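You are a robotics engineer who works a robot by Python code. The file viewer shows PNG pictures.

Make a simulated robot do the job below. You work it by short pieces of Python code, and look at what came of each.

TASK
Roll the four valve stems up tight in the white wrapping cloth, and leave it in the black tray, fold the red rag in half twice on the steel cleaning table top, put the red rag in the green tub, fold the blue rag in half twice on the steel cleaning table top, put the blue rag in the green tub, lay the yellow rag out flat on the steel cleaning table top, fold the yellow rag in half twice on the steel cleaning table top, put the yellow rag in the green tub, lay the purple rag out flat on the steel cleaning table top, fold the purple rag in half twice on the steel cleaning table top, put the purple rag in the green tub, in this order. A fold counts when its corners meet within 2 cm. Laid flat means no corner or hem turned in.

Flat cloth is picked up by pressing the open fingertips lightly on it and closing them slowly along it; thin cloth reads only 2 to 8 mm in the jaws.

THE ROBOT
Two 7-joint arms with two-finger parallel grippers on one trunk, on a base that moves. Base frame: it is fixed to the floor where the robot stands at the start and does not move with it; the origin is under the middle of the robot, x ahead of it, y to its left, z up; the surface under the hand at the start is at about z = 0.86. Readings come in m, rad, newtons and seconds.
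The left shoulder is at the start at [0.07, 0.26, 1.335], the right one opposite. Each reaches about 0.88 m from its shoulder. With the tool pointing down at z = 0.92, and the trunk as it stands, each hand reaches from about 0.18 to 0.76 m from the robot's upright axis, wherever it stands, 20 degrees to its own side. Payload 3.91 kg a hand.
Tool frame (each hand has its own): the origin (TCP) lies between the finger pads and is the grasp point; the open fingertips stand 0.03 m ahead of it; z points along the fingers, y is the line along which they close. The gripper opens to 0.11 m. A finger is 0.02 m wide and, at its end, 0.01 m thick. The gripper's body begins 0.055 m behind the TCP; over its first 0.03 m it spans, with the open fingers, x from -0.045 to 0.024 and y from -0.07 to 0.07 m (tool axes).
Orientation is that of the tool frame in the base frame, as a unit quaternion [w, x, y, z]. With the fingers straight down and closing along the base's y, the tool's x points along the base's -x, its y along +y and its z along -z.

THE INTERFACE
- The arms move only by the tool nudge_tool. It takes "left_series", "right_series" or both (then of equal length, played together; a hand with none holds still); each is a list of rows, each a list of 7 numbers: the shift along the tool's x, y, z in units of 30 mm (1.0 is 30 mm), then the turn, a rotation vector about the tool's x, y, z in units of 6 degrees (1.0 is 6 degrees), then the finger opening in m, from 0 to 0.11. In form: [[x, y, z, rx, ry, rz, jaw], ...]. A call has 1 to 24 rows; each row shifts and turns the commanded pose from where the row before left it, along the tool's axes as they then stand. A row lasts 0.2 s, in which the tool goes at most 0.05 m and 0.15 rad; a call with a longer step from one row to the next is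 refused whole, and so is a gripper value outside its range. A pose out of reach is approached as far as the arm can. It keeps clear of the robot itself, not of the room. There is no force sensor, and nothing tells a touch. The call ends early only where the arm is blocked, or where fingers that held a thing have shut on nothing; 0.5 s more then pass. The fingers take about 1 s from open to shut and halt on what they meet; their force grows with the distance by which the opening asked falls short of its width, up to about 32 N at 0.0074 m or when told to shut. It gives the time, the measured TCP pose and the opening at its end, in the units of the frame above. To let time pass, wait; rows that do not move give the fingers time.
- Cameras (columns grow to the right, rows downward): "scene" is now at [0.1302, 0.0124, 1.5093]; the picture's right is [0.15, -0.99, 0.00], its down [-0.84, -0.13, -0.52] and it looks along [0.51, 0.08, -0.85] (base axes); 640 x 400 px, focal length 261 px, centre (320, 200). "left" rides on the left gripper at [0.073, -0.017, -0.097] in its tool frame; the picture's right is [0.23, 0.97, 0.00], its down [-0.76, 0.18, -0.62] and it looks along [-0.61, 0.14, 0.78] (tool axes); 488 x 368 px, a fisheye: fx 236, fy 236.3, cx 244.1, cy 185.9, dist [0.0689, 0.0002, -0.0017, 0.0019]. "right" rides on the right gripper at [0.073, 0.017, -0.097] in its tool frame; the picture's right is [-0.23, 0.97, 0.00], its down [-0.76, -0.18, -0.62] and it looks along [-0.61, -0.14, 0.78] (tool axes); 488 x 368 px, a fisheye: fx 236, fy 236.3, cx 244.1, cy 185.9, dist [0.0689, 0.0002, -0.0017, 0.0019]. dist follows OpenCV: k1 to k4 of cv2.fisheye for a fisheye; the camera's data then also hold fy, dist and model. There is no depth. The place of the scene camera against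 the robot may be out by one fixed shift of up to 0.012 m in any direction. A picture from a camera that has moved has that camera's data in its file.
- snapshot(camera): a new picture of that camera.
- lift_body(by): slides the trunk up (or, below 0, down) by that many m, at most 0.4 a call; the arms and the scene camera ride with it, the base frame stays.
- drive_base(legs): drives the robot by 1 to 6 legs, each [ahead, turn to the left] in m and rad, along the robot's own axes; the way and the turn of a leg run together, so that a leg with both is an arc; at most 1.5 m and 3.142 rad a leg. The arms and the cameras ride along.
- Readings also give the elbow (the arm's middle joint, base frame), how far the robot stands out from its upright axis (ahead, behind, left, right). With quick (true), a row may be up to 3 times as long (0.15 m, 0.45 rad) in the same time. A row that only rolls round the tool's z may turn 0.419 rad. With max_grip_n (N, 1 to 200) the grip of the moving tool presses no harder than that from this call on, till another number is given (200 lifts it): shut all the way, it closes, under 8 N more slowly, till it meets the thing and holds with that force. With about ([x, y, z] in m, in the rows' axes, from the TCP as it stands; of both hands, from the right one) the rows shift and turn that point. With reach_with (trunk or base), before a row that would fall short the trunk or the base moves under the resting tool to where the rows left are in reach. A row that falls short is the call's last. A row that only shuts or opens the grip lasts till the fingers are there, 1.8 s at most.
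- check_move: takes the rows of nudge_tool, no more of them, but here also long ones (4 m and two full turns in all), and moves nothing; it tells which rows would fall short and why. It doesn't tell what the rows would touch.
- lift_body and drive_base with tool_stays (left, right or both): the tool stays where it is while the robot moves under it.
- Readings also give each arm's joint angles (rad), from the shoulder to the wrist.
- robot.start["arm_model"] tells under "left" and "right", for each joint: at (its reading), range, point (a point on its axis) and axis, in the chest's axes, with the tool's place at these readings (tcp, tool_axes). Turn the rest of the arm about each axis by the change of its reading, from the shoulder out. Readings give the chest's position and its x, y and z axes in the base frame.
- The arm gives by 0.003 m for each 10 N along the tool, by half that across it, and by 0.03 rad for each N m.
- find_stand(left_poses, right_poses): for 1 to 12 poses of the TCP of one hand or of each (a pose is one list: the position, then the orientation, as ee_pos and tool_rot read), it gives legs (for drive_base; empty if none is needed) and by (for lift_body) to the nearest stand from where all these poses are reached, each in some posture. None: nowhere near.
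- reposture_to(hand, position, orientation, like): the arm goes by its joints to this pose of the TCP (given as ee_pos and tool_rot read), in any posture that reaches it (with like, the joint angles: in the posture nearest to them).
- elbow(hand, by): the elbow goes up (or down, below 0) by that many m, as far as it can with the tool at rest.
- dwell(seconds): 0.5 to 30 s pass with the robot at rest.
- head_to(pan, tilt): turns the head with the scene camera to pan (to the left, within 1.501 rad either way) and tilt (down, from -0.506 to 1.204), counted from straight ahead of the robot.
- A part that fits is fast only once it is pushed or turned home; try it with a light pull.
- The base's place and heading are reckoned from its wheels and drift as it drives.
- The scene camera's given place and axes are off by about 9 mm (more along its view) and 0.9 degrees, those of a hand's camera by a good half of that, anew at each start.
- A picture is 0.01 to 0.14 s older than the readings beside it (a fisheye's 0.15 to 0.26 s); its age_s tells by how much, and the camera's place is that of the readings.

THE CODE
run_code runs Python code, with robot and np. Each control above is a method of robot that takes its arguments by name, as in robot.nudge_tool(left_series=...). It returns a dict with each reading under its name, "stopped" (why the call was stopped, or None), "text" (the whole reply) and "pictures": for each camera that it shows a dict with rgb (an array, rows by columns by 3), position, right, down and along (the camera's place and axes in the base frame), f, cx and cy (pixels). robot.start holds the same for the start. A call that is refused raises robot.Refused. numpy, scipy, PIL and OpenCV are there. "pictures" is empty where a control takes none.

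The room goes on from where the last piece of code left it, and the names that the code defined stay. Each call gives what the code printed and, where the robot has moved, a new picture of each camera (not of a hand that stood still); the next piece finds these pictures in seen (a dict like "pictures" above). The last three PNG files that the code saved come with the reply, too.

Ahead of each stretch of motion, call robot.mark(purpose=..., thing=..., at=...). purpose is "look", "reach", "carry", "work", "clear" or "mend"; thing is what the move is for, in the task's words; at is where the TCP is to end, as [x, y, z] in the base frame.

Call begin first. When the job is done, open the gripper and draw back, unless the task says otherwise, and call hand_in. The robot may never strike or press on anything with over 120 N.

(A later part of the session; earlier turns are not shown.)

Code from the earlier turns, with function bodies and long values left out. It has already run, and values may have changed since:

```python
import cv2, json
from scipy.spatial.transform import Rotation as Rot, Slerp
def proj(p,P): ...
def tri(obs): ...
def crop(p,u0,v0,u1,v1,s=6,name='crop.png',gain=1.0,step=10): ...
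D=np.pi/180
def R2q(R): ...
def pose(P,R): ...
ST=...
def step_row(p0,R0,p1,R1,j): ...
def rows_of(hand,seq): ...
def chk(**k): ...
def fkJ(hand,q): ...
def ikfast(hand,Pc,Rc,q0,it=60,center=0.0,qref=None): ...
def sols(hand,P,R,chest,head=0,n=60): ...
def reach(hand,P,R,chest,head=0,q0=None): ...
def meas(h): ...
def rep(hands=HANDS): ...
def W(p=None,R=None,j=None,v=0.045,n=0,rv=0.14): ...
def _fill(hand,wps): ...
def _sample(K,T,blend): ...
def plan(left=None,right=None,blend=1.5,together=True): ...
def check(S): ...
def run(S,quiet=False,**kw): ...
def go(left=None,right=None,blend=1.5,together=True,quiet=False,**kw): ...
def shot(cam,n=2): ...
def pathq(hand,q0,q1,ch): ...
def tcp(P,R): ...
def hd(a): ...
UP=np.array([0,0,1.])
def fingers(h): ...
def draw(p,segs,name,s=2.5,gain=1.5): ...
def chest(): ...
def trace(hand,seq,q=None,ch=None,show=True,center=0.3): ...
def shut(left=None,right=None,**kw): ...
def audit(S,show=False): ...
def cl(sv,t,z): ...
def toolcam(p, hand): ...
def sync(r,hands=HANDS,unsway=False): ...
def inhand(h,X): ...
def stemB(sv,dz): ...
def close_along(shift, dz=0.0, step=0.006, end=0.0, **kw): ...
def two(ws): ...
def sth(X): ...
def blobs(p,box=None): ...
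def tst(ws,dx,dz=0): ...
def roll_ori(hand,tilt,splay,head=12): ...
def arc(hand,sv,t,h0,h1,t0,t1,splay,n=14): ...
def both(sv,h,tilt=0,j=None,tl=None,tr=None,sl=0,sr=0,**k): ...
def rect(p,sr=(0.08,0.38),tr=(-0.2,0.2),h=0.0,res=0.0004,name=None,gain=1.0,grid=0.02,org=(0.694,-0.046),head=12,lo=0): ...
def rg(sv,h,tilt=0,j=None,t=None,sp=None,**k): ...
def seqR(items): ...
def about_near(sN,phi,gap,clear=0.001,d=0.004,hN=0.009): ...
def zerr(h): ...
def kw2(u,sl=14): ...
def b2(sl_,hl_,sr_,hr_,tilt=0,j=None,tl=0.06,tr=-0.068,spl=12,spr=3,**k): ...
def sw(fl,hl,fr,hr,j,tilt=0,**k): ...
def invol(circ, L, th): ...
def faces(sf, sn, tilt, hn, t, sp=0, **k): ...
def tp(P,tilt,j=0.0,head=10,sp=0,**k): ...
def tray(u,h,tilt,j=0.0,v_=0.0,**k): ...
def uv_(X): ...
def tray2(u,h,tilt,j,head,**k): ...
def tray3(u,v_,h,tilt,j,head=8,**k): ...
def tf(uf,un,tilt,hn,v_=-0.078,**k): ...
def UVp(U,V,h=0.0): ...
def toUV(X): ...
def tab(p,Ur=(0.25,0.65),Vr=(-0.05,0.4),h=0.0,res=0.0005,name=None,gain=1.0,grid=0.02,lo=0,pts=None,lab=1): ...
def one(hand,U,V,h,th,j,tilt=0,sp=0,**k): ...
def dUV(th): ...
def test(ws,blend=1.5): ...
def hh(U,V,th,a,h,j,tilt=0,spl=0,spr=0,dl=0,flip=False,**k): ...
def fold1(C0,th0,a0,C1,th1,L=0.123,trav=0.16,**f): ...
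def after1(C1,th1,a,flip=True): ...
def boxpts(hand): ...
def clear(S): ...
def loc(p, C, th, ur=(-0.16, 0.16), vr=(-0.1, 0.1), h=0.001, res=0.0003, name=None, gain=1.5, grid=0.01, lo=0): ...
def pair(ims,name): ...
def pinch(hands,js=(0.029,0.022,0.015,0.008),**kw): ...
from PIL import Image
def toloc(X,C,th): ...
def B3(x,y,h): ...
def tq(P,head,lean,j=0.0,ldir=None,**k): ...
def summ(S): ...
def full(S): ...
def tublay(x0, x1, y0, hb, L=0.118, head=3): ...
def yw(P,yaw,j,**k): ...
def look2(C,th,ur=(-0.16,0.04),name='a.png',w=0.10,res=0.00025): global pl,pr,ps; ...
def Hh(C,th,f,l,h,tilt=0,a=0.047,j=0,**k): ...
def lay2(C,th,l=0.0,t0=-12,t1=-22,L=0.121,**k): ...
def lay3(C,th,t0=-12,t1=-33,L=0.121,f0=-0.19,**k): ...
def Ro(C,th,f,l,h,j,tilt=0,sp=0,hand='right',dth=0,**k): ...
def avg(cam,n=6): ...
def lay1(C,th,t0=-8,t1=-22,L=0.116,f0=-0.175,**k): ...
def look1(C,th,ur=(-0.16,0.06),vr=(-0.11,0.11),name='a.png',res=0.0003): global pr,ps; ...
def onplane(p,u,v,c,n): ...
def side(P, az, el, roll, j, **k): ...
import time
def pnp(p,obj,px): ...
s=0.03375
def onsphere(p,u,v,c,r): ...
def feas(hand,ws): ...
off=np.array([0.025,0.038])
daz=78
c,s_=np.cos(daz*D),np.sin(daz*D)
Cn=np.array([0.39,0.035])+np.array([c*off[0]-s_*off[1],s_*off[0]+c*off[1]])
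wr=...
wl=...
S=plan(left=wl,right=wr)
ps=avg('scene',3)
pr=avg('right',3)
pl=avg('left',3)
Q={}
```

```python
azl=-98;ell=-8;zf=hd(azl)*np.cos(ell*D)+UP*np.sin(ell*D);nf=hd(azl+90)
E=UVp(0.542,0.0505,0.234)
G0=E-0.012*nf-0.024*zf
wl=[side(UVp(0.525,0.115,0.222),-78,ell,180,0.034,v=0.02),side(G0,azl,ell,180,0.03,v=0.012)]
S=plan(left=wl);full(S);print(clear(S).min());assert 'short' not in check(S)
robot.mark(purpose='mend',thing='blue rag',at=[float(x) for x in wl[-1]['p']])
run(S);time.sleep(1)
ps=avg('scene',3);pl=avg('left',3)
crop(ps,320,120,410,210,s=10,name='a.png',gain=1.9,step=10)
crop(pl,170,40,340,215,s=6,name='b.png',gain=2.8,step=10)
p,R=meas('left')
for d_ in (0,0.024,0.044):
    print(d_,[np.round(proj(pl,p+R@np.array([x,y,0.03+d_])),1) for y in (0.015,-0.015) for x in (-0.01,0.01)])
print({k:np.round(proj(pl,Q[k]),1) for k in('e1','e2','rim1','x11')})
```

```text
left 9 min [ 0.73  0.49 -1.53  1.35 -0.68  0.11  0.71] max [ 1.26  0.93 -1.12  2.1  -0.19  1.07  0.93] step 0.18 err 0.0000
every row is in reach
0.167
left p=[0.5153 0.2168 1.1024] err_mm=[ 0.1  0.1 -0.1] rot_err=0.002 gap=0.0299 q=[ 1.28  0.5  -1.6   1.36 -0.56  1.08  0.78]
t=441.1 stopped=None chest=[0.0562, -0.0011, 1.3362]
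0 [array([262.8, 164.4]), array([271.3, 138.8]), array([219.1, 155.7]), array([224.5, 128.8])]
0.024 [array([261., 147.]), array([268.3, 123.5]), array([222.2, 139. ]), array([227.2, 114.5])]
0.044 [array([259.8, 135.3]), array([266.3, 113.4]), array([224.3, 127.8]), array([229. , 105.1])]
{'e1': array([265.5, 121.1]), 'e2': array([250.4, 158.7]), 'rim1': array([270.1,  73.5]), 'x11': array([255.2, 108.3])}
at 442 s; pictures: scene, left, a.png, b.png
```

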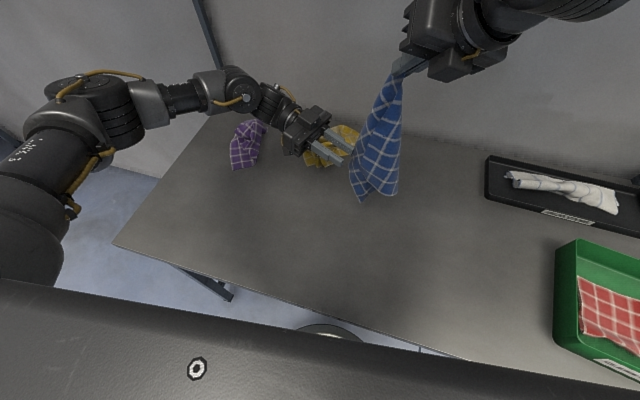

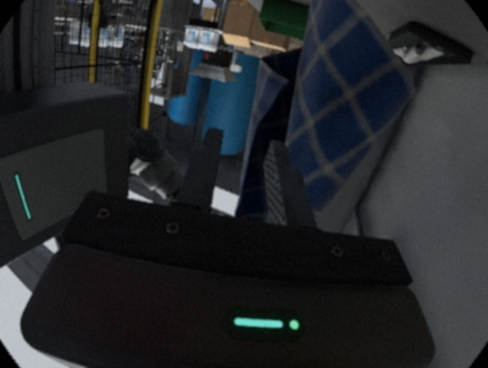

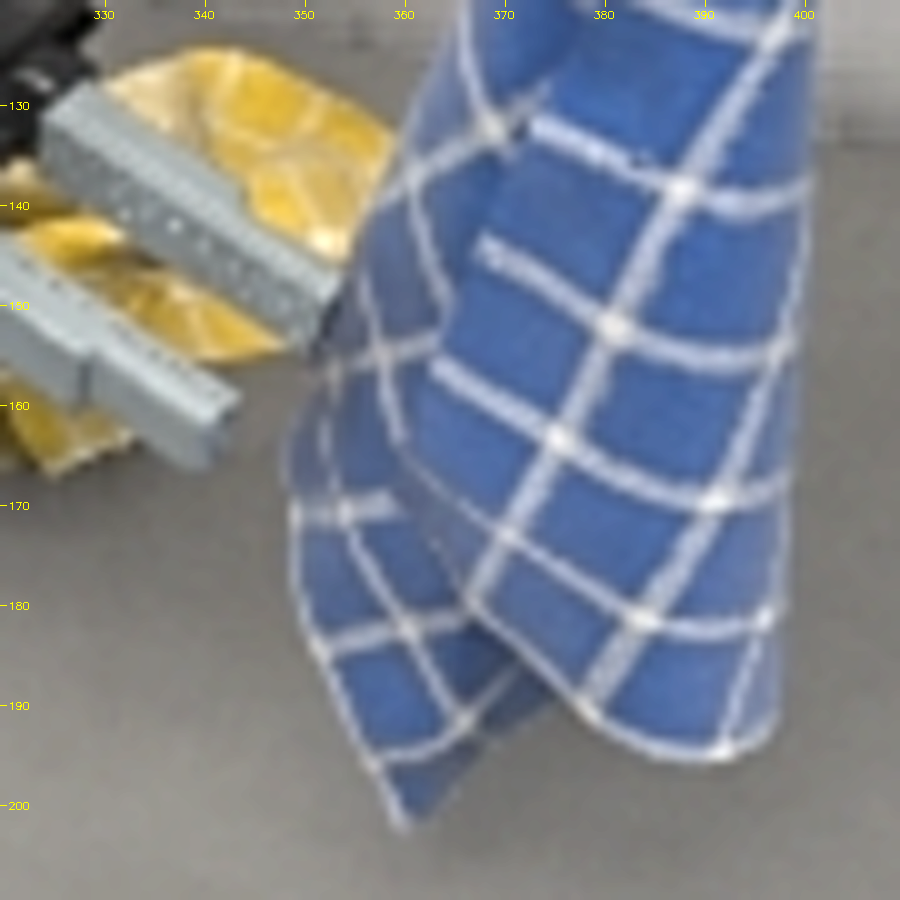

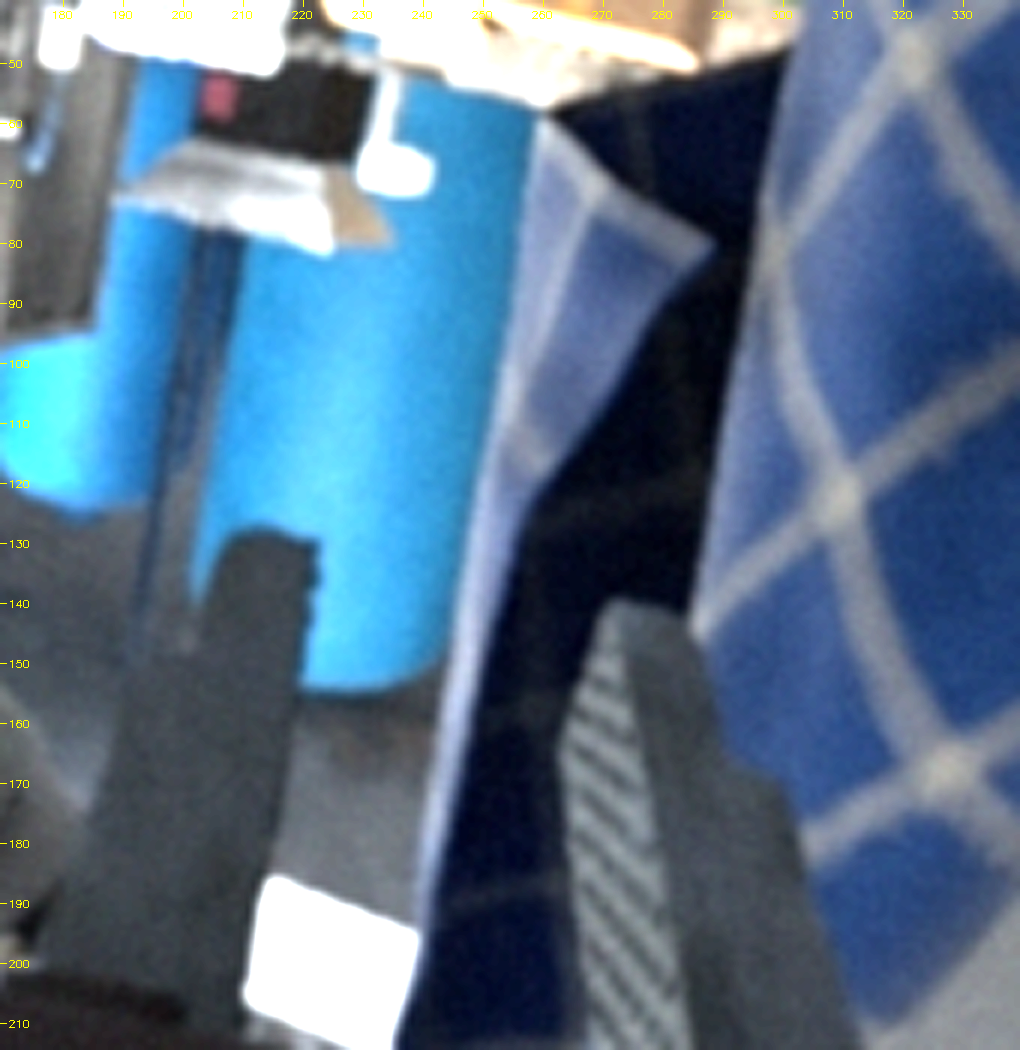

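```python
e1,er=tri([(ps,360,165),(pl,259,119)]);r1,er2=tri([(ps,366.5,179.5),(pl,268.5,70.5)]);cn=onsphere(pl,288.5,80,r1,0.031)[0]
p,R=meas('left');tipL=p+0.03*R[:,2]
for nm,X in (('e1',e1),('rim1',r1),('corner',cn)): print(nm,np.round(toUV(X),4),'in tool',np.round(R.T@(X-tipL),4))
print(er,er2)
```

```text
e1 [0.5379 0.0484 0.224 ] in tool [0.0094 0.0088 0.0288]
rim1 [0.5313 0.028  0.1893] in tool [0.0409 0.0096 0.0548]
corner [0.5508 0.052  0.1906] in tool [0.0436 0.0197 0.0256]
[np.float64(0.0006), np.float64(0.0006)] [np.float64(0.0007), np.float64(0.0007)]
at 442 s; pictures: none, as the robot has not moved
```

```python
p0,R0=ST['cmd']['left']
wl=[W(p0+R0@np.array([0,0,0.048]),R0,0.03,v=0.012),W(p0+R0@np.array([0.030,0.005,0.048]),R0,0.03,v=0.01)]
robot.mark(purpose='mend',thing='blue rag',at=[float(x) for x in wl[-1]['p']])
go(left=wl,blend=1.0)
pl=avg('left',2)
crop(pl,170,40,340,215,s=5,name='a.png',gain=2.8,step=10)
shut(left=0.0)
ps=avg('scene',3);pl=avg('left',3)
crop(ps,320,120,410,210,s=10,name='c.png',gain=1.9,step=10)
crop(pl,170,40,340,215,s=5,name='b.png',gain=2.8,step=10)
```

```text
left p=[0.5146 0.1726 1.066 ] err_mm=[ 0.5 -0.5 -0.1] rot_err=0.002 gap=0.0299 q=[ 1.21  0.42 -1.6   1.34 -0.54  1.    0.75]
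t=444.0 stopped=None chest=[0.0564, -0.0011, 1.3363]
left p=[0.5146 0.1725 1.066 ] err_mm=[ 0.5 -0.6 -0.1] rot_err=0.002 gap=0.0020 q=[ 1.21  0.42 -1.6   1.34 -0.54  1.    0.75]
t=445.0 stopped=None chest=[0.0563, -0.0012, 1.3362]
at 445 s; pictures: scene, left, a.png, c.png, b.png
```

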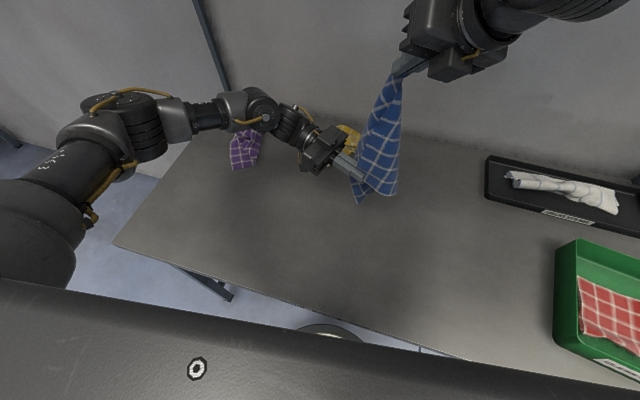

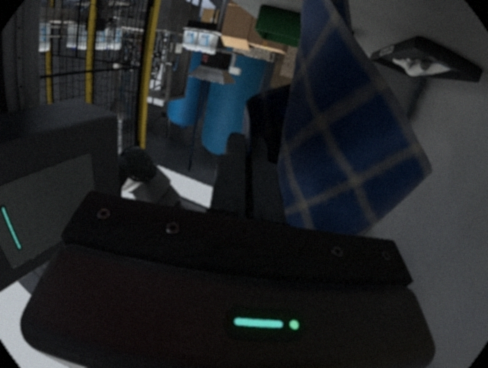

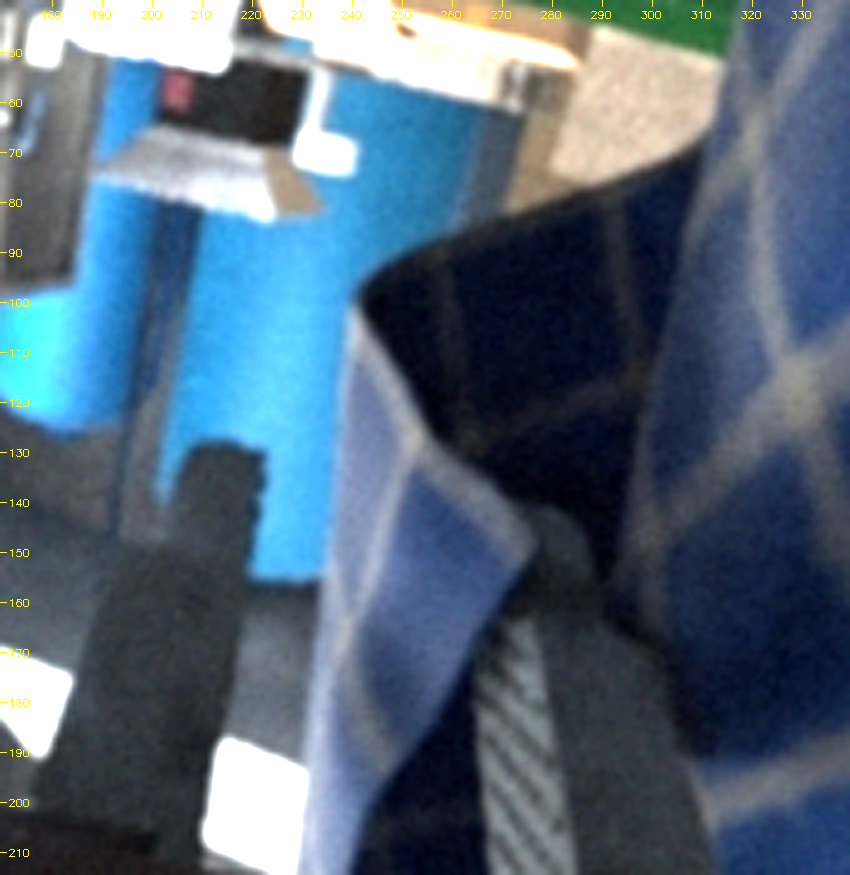

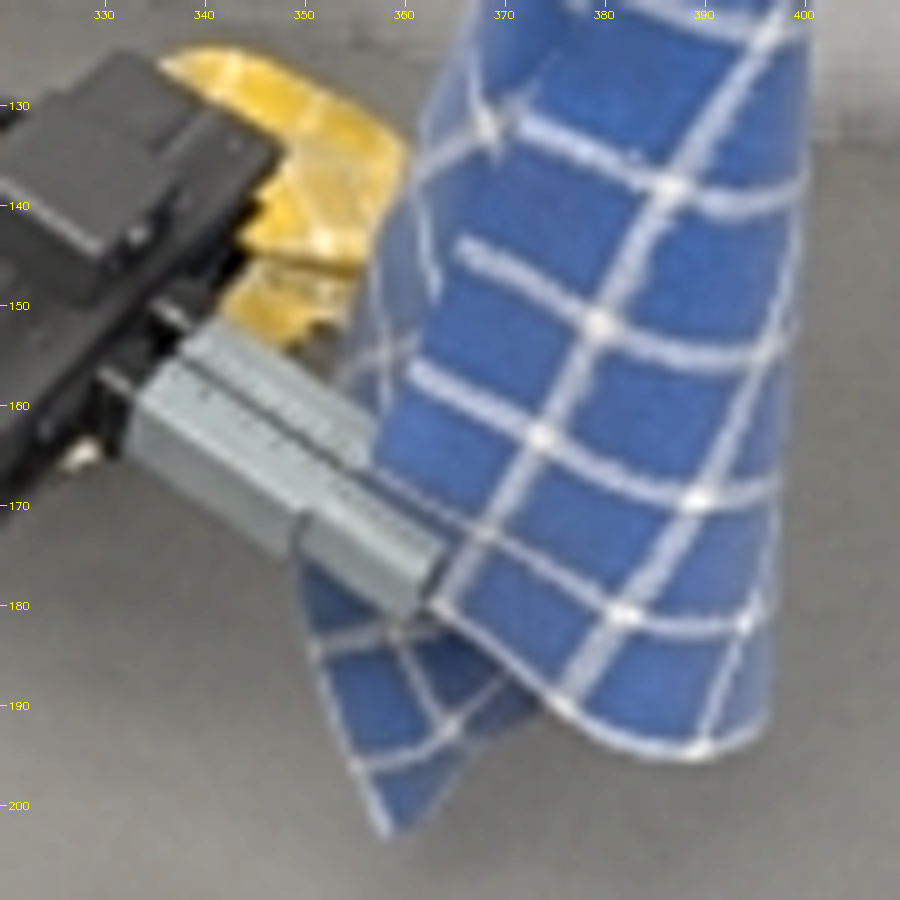

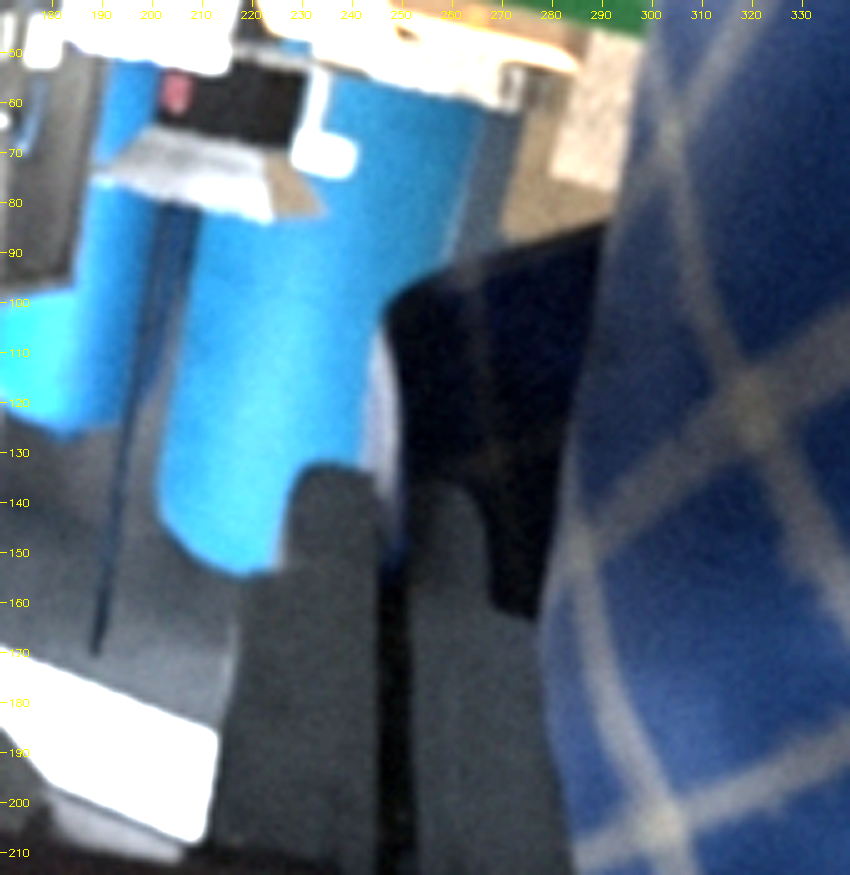

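```python
from scipy.spatial.transform import Slerp
EX=np.array([-0.010,0,0.009])
def exits(): return {h:ST['cmd'][h][0]+ST['cmd'][h][1]@EX for h in('left','right')}
def spread_path(goal,n=6,v=0.022,rv=0.12,ex=EX):
    e0={h:ST['cmd'][h][0]+ST['cmd'][h][1]@ex for h in('left','right')};e1={h:w['p']+w['R']@ex for h,w in zip(('left','right'),goal)}
    d0=e0['left']-e0['right'];d1=e1['left']-e1['right'];L0,L1=np.linalg.norm(d0),np.linalg.norm(d1);m0=(e0['left']+e0['right'])/2;m1=(e1['left']+e1['right'])/2
    ax=np.cross(d0,d1);ang=np.arccos(np.clip(d0@d1/L0/L1,-1,1));ax/=np.linalg.norm(ax)+1e-12;out=[]
    print('edge now %.3f, goal %.3f'%(L0,L1))
    for t in np.linspace(0,1,n+1)[1:]:
        L=L0+(L1-L0)*t-0.02*np.sin(np.pi*t);d=Rot.from_rotvec(ax*ang*t).apply(d0/L0)*L;m=m0+(m1-m0)*t;row=[]
        for h,w,sg in zip(('left','right'),goal,(1,-1)):
            R=Slerp([0,1],Rot.from_matrix([ST['cmd'][h][1],w['R']]))(t).as_matrix();row.append(W(m+sg*d/2-R@ex,R,0.0,v=v,rv=rv))
        out.append(tuple(row))
    return out
thL=20.0
goal=hh(0.625,0.065,thL,0.1215,0.315,0,tilt=40,spl=4,spr=4)
ws=spread_path(goal);S=plan(**two(ws));full(S);print(clear(S).min());assert 'short' not in check(S)
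robot.mark(purpose='mend',thing='blue rag',at=[float(x) for x in goal[1]['p']])
run(S);time.sleep(1.5)
ps=avg('scene',3);pr=avg('right',3);pl=avg('left',3)
crop(ps,250,40,460,220,s=5,name='a.png',gain=1.8,step=20)
Image.fromarray(np.clip(pr['rgb']*1.8,0,255).astype(np.uint8)).resize((976,736),Image.LANCZOS).save('b.png')
Image.fromarray(np.clip(pl['rgb']*2.0,0,255).astype(np.uint8)).resize((976,736),Image.LANCZOS).save('c.png')
```

```text
edge now 0.221, goal 0.226
left 16 min [ 1.2   0.29 -2.03  1.37 -1.13 -0.4   0.72] max [ 2.12  0.66 -1.46  2.12 -0.61  0.94  1.76] step 0.13 err 0.0000
right 16 min [ 2.13  0.32 -2.04  2.15 -1.13 -0.41  0.18] max [ 2.23  0.46 -1.75  2.25 -1.   -0.16  1.77] step 0.12 err 0.0000
every row is in reach
0.148
left p=[0.538  0.303  1.1996] err_mm=[ 0.5 -0.1  0.7] rot_err=0.004 gap=0.0020 q=[ 2.04  0.32 -1.91  2.11 -1.24 -0.41  1.74]
right p=[0.6209 0.0728 1.1991] err_mm=[-1.1  2.   0.2] rot_err=0.005 gap=0.0020 q=[ 2.2   0.28 -2.15  2.15 -1.02 -0.38  1.78]
t=449.6 stopped=None chest=[0.0563, -0.0008, 1.3358]
at 451 s; pictures: scene, right, left, a.png, b.png, c.png
```

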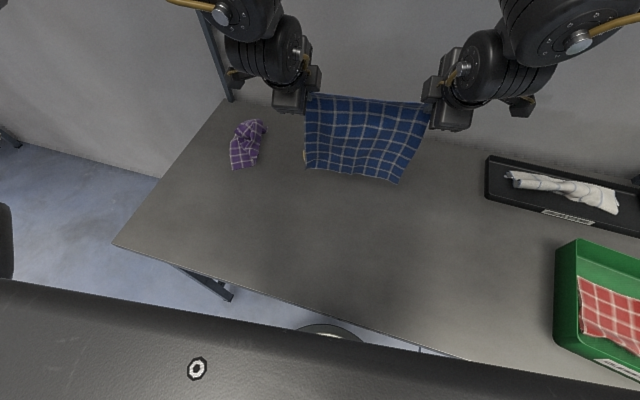

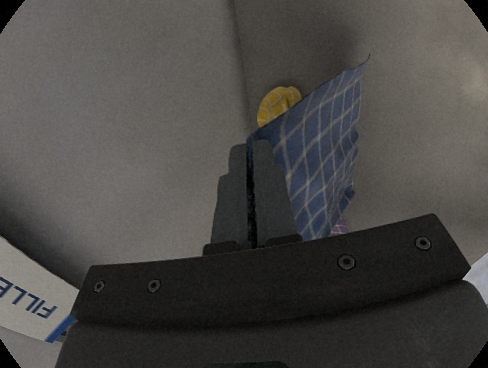

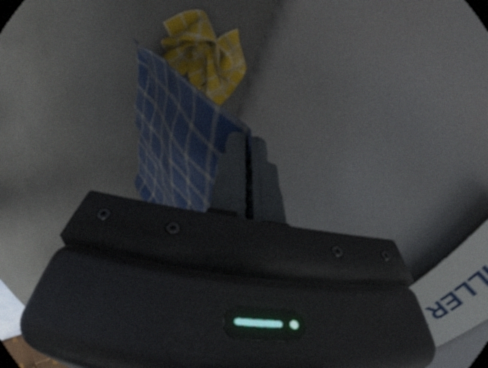

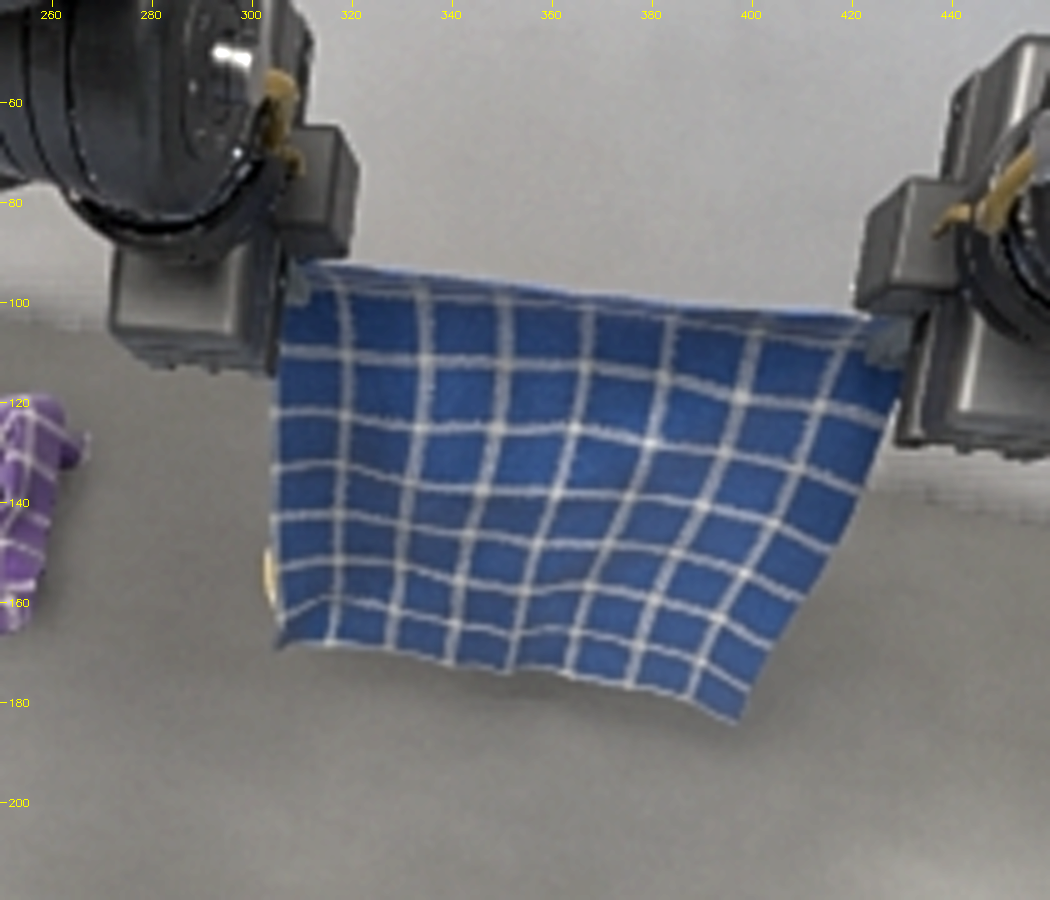

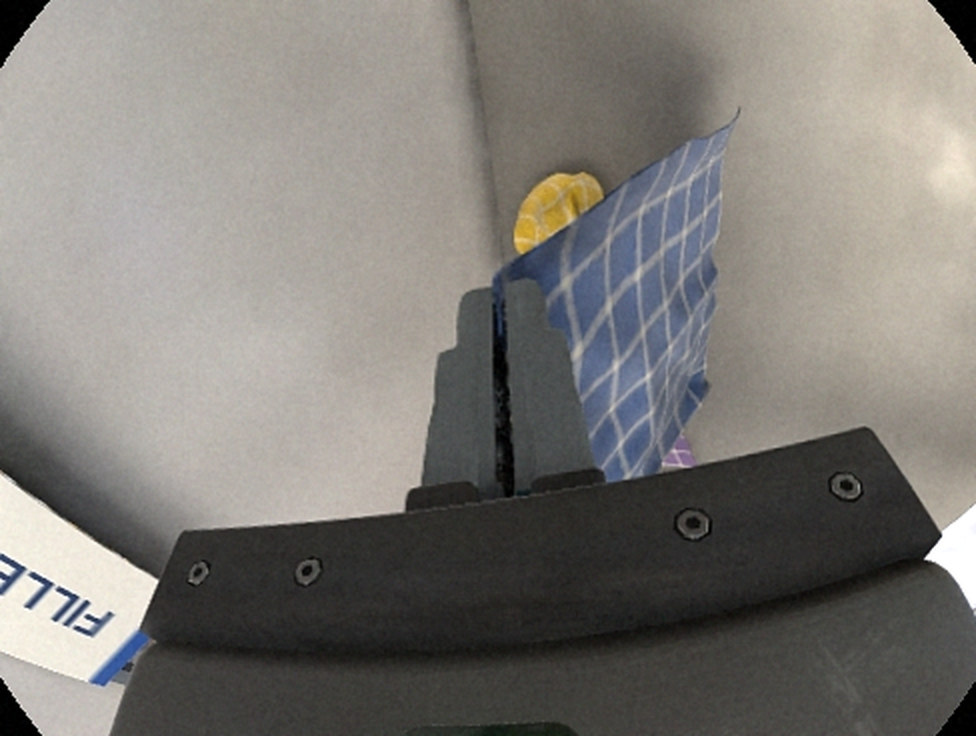

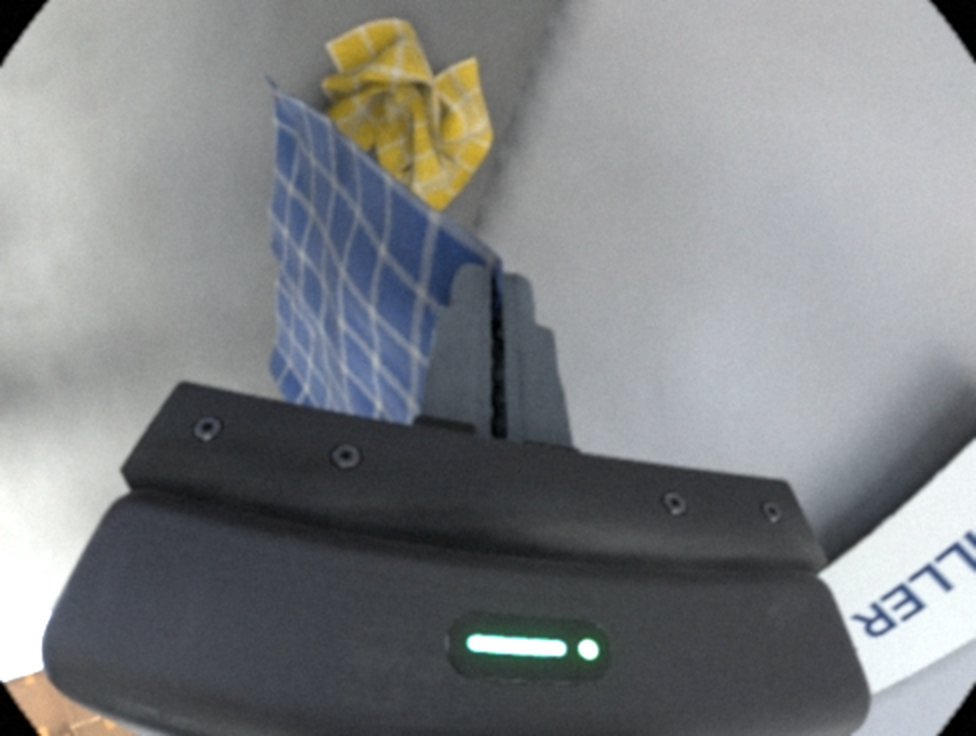

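```python
def flat_lay(Ce,th,a,L=0.249,trav=0.31,t0=40,t1=36,sp=4,hend=0.008):
    d=dUV(th);Ce=np.array(Ce);f=lambda s,h,t,**k:hh(*(Ce+s*d),th,a,h,0,tilt=t,spl=sp,spr=sp,**k)
    return [f(trav+0.02,L+0.022,t0,v=0.025),f(trav-0.005,L-0.003,t0,v=0.02),f(trav-0.055,L-0.03,t0,v=0.022),f(0.13,0.118,t0,v=0.028),f(0.025,0.024,t1,v=0.025),f(0,hend,t1,v=0.012)]
for Ce,th in (((0.385,-0.005),8),((0.40,-0.015),8)):
    ws=flat_lay(Ce,th,0.1215,trav=0.30);S=plan(**two(ws));full(S);print(clear(S).min())
    print([np.round(toUV(w[0]['p']+0.03*w[0]['R'][:,2]),3) for w in ws[:3]])
```

```text
left 26 min [ 1.36 -0.3  -2.55  1.63 -1.45 -1.18  1.17] max [ 2.1   0.28 -1.81  2.23 -1.05 -0.4   2.6 ] step 0.15 err 0.0171
right 26 min [ 1.38 -0.25 -2.55  2.06 -1.45 -0.9   1.7 ] max [ 2.13  0.49 -2.06  2.46 -1.12 -0.41  2.98] step 0.24 err 0.0888
left hand would fall short: row 24 (row 24: joint 3, 5 at its end (1 is at the shoulder); short by 0.012 m and 0.0 rad; another posture of the arm reaches the last pose; with reach_with the robot look
0.163
[array([0.713, 0.094, 0.271]), array([0.688, 0.096, 0.246]), array([0.638, 0.099, 0.219])]
left 26 min [ 1.37 -0.31 -2.55  1.55 -1.45 -1.15  1.12] max [ 2.1   0.28 -1.78  2.18 -1.05 -0.4   2.58] step 0.13 err 0.0050
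right 26 min [ 1.4  -0.21 -2.55  2.01 -1.45 -0.94  1.61] max [ 2.13  0.53 -2.05  2.45 -1.12 -0.41  2.98] step 0.27 err 0.0829
right hand would fall short: row 17, 18, 19, 20, 21, 22, 23, 24 (row 17: joint 3, 5 at its end (1 is at the shoulder); short by 0.011 m and 0.0 rad; another posture of the arm reaches the last pose; w
0.163
[array([0.728, 0.084, 0.271]), array([0.703, 0.086, 0.246]), array([0.653, 0.089, 0.219])]
at 451 s; pictures: scene
```

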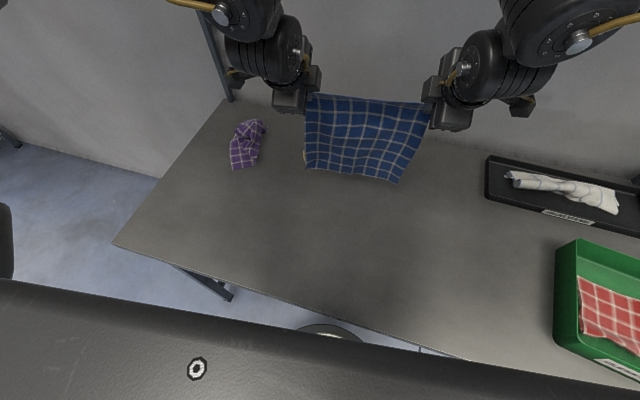

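```python
def flat_lay(Ce,th,a,L=0.249,trav=0.30,t0=36,t1=15,sp=4,hend=0.007):
    d=dUV(th);Ce=np.array(Ce);f=lambda s,h,t,**k:hh(*(Ce+s*d),th,a,h,0,tilt=t,spl=sp,spr=sp,**k)
    return [f(trav+0.015,L+0.022,t0,v=0.025),f(trav-0.008,L-0.003,t0-2,v=0.02),f(trav-0.055,L-0.03,t0-6,v=0.022),f(0.13,0.118,(t0+2*t1)/3,v=0.028),f(0.025,0.024,t1,v=0.025),f(0,hend,t1,v=0.012)]
for Ce,th in (((0.40,0.01),8),((0.42,0.0),8),((0.42,0.02),4),((0.39,0.03),4)):
  for t1 in (10,20,28):
    ws=flat_lay(Ce,th,0.1215,t1=t1,t0=34);S=plan(**two(ws));o={h:trace(h,S[h],show=False) for h in S}
    print(Ce,th,t1,[(round(o[h][:,8].max(),4),round(o[h][:,3].max(),2),round(o[h][:,2].min(),2),round(o[h][:,6].max(),2),round(o[h][:,1].min(),2)) for h in S],check(S)[:40],np.round(toUV(ws[1][0]['p']+0.03*ws[1][0]['R'][:,2]),3))
```

```text
(0.4, 0.01) 8 10 [(np.float64(0.0), np.float64(2.09), np.float64(-2.08), np.float64(1.72), np.float64(0.17)), (np.float64(0.0), np.float64(2.3), np.float64(-2.31), np.float64(2.32), np.float64(0.14))] every row is in reach [0.7   0.111 0.246]
(0.4, 0.01) 8 20 [(np.float64(0.0), np.float64(2.17), np.float64(-2.16), np.float64(1.72), np.float64(0.17)), (np.float64(0.0), np.float64(2.36), np.float64(-2.55), np.float64(2.87), np.float64(-0.2))] every row is in reach [0.7   0.111 0.246]
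(0.4, 0.01) 8 28 [(np.float64(0.0), np.float64(2.2), np.float64(-2.27), np.float64(1.94), np.float64(0.07)), (np.float64(0.032), np.float64(2.39), np.float64(-2.55), np.float64(2.98), np.float64(-0.24))] right hand would fall short: row 20, 21, [0.7   0.111 0.246]
(0.42, 0.0) 8 10 [(np.float64(0.0), np.float64(2.09), np.float64(-2.05), np.float64(1.72), np.float64(0.13)), (np.float64(0.0), np.float64(2.27), np.float64(-2.26), np.float64(2.17), np.float64(0.24))] every row is in reach [0.72  0.101 0.246]
(0.42, 0.0) 8 20 [(np.float64(0.0), np.float64(2.1), np.float64(-2.1), np.float64(1.72), np.float64(0.13)), (np.float64(0.0), np.float64(2.32), np.float64(-2.49), np.float64(2.66), np.float64(-0.06))] every row is in reach [0.72  0.101 0.246]
(0.42, 0.0) 8 28 [(np.float64(0.0), np.float64(2.14), np.float64(-2.17), np.float64(1.77), np.float64(0.12)), (np.float64(0.0238), np.float64(2.36), np.float64(-2.55), np.float64(2.98), np.float64(-0.21))] right hand would fall short: row 21, 22, [0.72  0.101 0.246]
(0.42, 0.02) 4 10 [(np.float64(0.0), np.float64(2.09), np.float64(-2.02), np.float64(1.71), np.float64(0.14)), (np.float64(0.0), np.float64(2.26), np.float64(-2.27), np.float64(2.36), np.float64(0.13))] every row is in reach [0.726 0.1   0.246]
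(0.42, 0.02) 4 20 [(np.float64(0.0), np.float64(2.1), np.float64(-2.03), np.float64(1.71), np.float64(0.14)), (np.float64(0.0), np.float64(2.31), np.float64(-2.48), np.float64(2.84), np.float64(-0.17))] every row is in reach [0.726 0.1   0.246]
(0.42, 0.02) 4 28 [(np.float64(0.0), np.float64(2.15), np.float64(-2.01), np.float64(1.71), np.float64(0.14)), (np.float64(0.0263), np.float64(2.34), np.float64(-2.55), np.float64(2.98), np.float64(-0.27))] right hand would fall short: row 21, 22, [0.726 0.1   0.246]
(0.39, 0.03) 4 10 [(np.float64(0.0), np.float64(2.11), np.float64(-2.07), np.float64(1.71), np.float64(0.2)), (np.float64(0.0), np.float64(2.33), np.float64(-2.33), np.float64(2.57), np.float64(-0.01))] every row is in reach [0.696 0.11  0.246]
(0.39, 0.03) 4 20 [(np.float64(0.0), np.float64(2.19), np.float64(-2.11), np.float64(1.71), np.float64(0.2)), (np.float64(0.0089), np.float64(2.37), np.float64(-2.55), np.float64(2.98), np.float64(-0.32))] right hand would fall short: row 23, 24  [0.696 0.11  0.246]
(0.39, 0.03) 4 28 [(np.float64(0.0), np.float64(2.23), np.float64(-2.13), np.float64(1.71), np.float64(0.2)), (np.float64(0.0472), np.float64(2.4), np.float64(-2.55), np.float64(2.98), np.float64(-0.33))] right hand would fall short: row 18, 19, [0.696 0.11  0.246]
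at 451 s; pictures: scene
```

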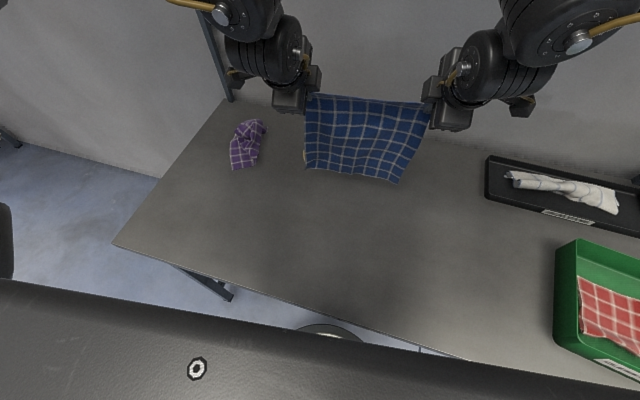

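```python
Ce=np.array([0.403,-0.013]);thL=8.0;aL=0.1215
ws=flat_lay(Ce,thL,aL,t0=34,t1=13,trav=0.295);S=plan(**two(ws));full(S);print(clear(S).min());assert 'short' not in check(S)
robot.mark(purpose='mend',thing='blue rag',at=[float(x) for x in ws[-1][1]['p']])
run(S)
ps=avg('scene',2);pr=avg('right',2);pl=avg('left',2)
pair([loc(pl,Ce,thL,ur=(-0.05,0.30),vr=(0.03,0.18),res=0.0004,gain=1.9,grid=0.02),loc(pr,Ce,thL,ur=(-0.05,0.30),vr=(-0.18,-0.03),res=0.0004,gain=1.8,grid=0.02),loc(ps,Ce,thL,ur=(-0.05,0.30),vr=(-0.17,0.17),res=0.0004,gain=1.6,grid=0.02)],'a.png')
```

```text
left 25 min [ 1.38  0.12 -2.1   1.49 -1.13 -0.66  1.13] max [ 2.1   0.28 -1.83  2.09 -1.06 -0.25  1.72] step 0.12 err 0.0000
right 25 min [ 1.43  0.13 -2.39  1.96 -1.15 -0.87  1.58] max [ 2.13  0.54 -2.04  2.35 -1.1  -0.36  2.38] step 0.06 err 0.0000
every row is in reach
0.163
left p=[0.3737 0.1923 0.8972] err_mm=[ 0.7 -0.2  0. ] rot_err=0.006 gap=0.0020 q=[ 1.4   0.12 -2.13  2.08 -1.07 -0.66  1.66]
right p=[ 0.4065 -0.0504  0.8972] err_mm=[-0.9  1.9  0. ] rot_err=0.005 gap=0.0020 q=[ 1.39  0.16 -2.31  2.34 -1.24 -0.86  2.4 ]
t=457.1 stopped=None chest=[0.0561, -0.001, 1.336]
at 457 s; pictures: scene, right, left, a.png
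```

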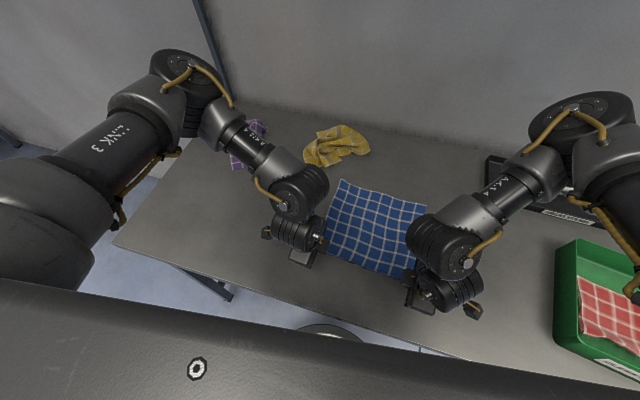

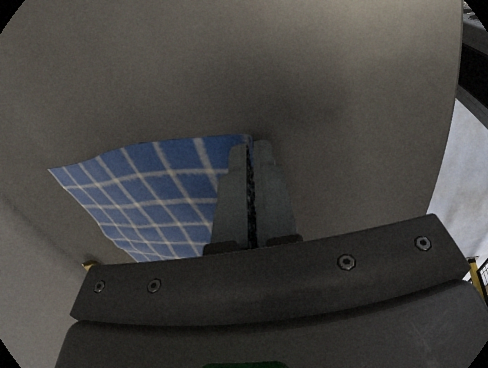

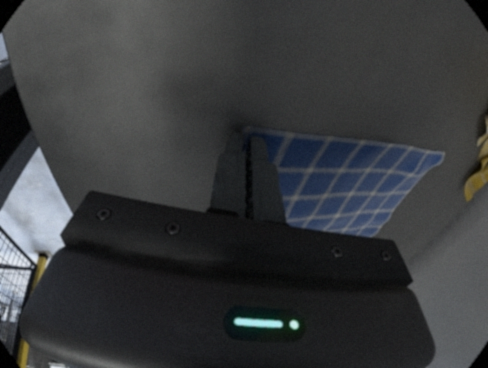

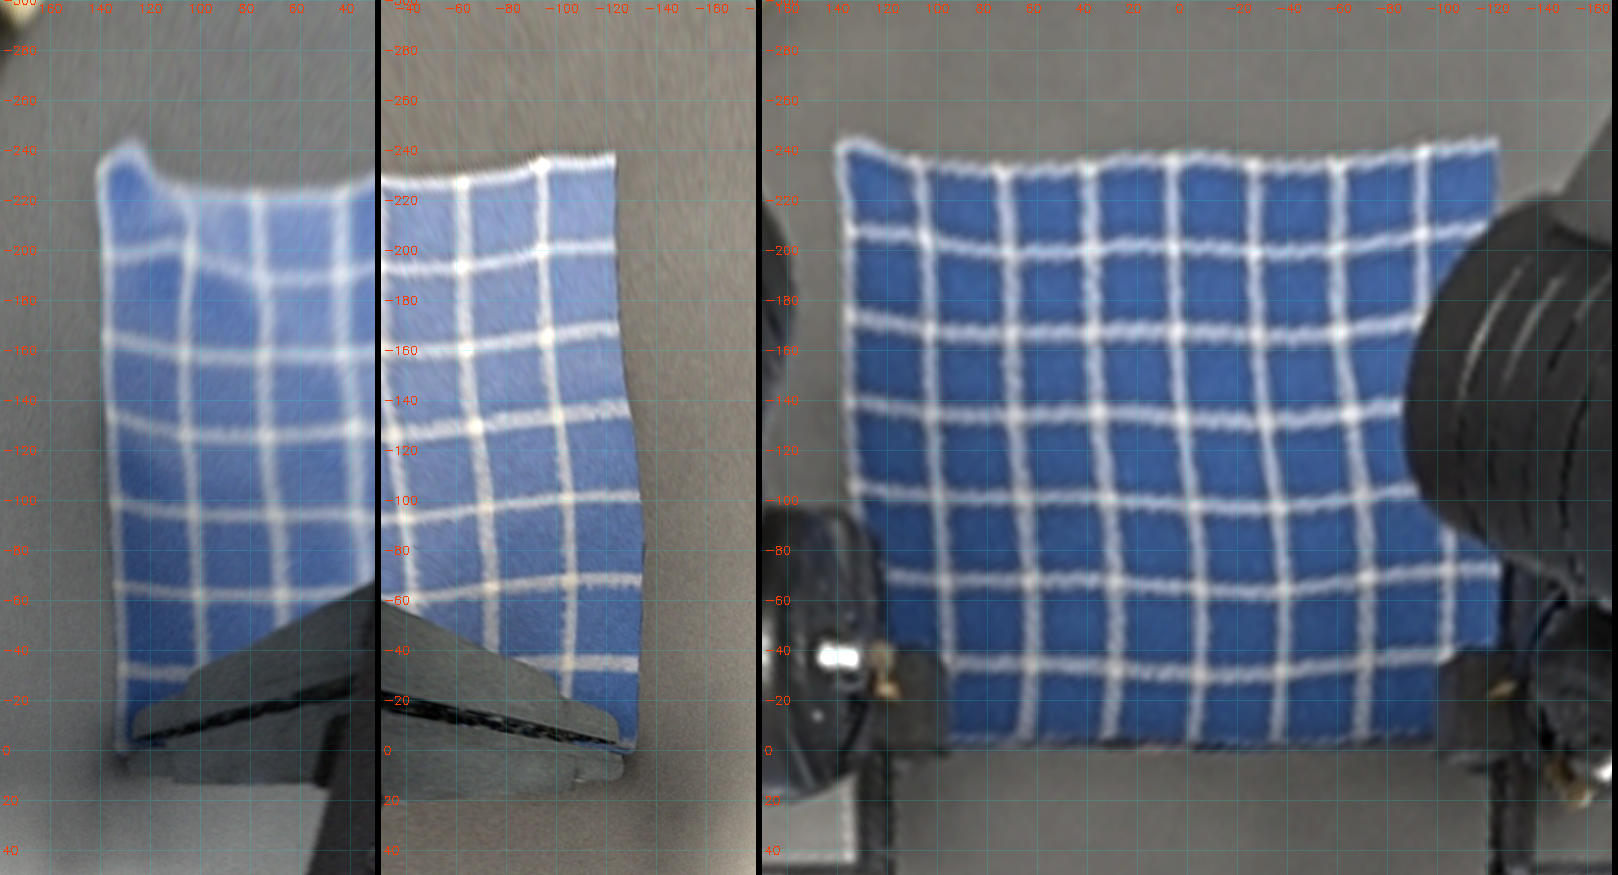

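```python
ps=avg('scene');pl=avg('left',3);pr=avg('right',3)
Image.fromarray(cv2.resize(ps['rgb'],None,fx=2,fy=2,interpolation=cv2.INTER_CUBIC)).save('s.png')
pair([cv2.resize(pl['rgb'],None,fx=1.7,fy=1.7,interpolation=cv2.INTER_CUBIC),cv2.resize(pr['rgb'],None,fx=1.7,fy=1.7,interpolation=cv2.INTER_CUBIC)],'h.png')
loc(ps,Ce,thL,ur=(-0.08,0.28),vr=(-0.2,0.2),res=0.0004,name='a.png')
print(Ce,thL,aL)
```

```text
[ 0.403 -0.013] 8.0 0.1215
at 457 s; pictures: s.png, h.png, a.png
```

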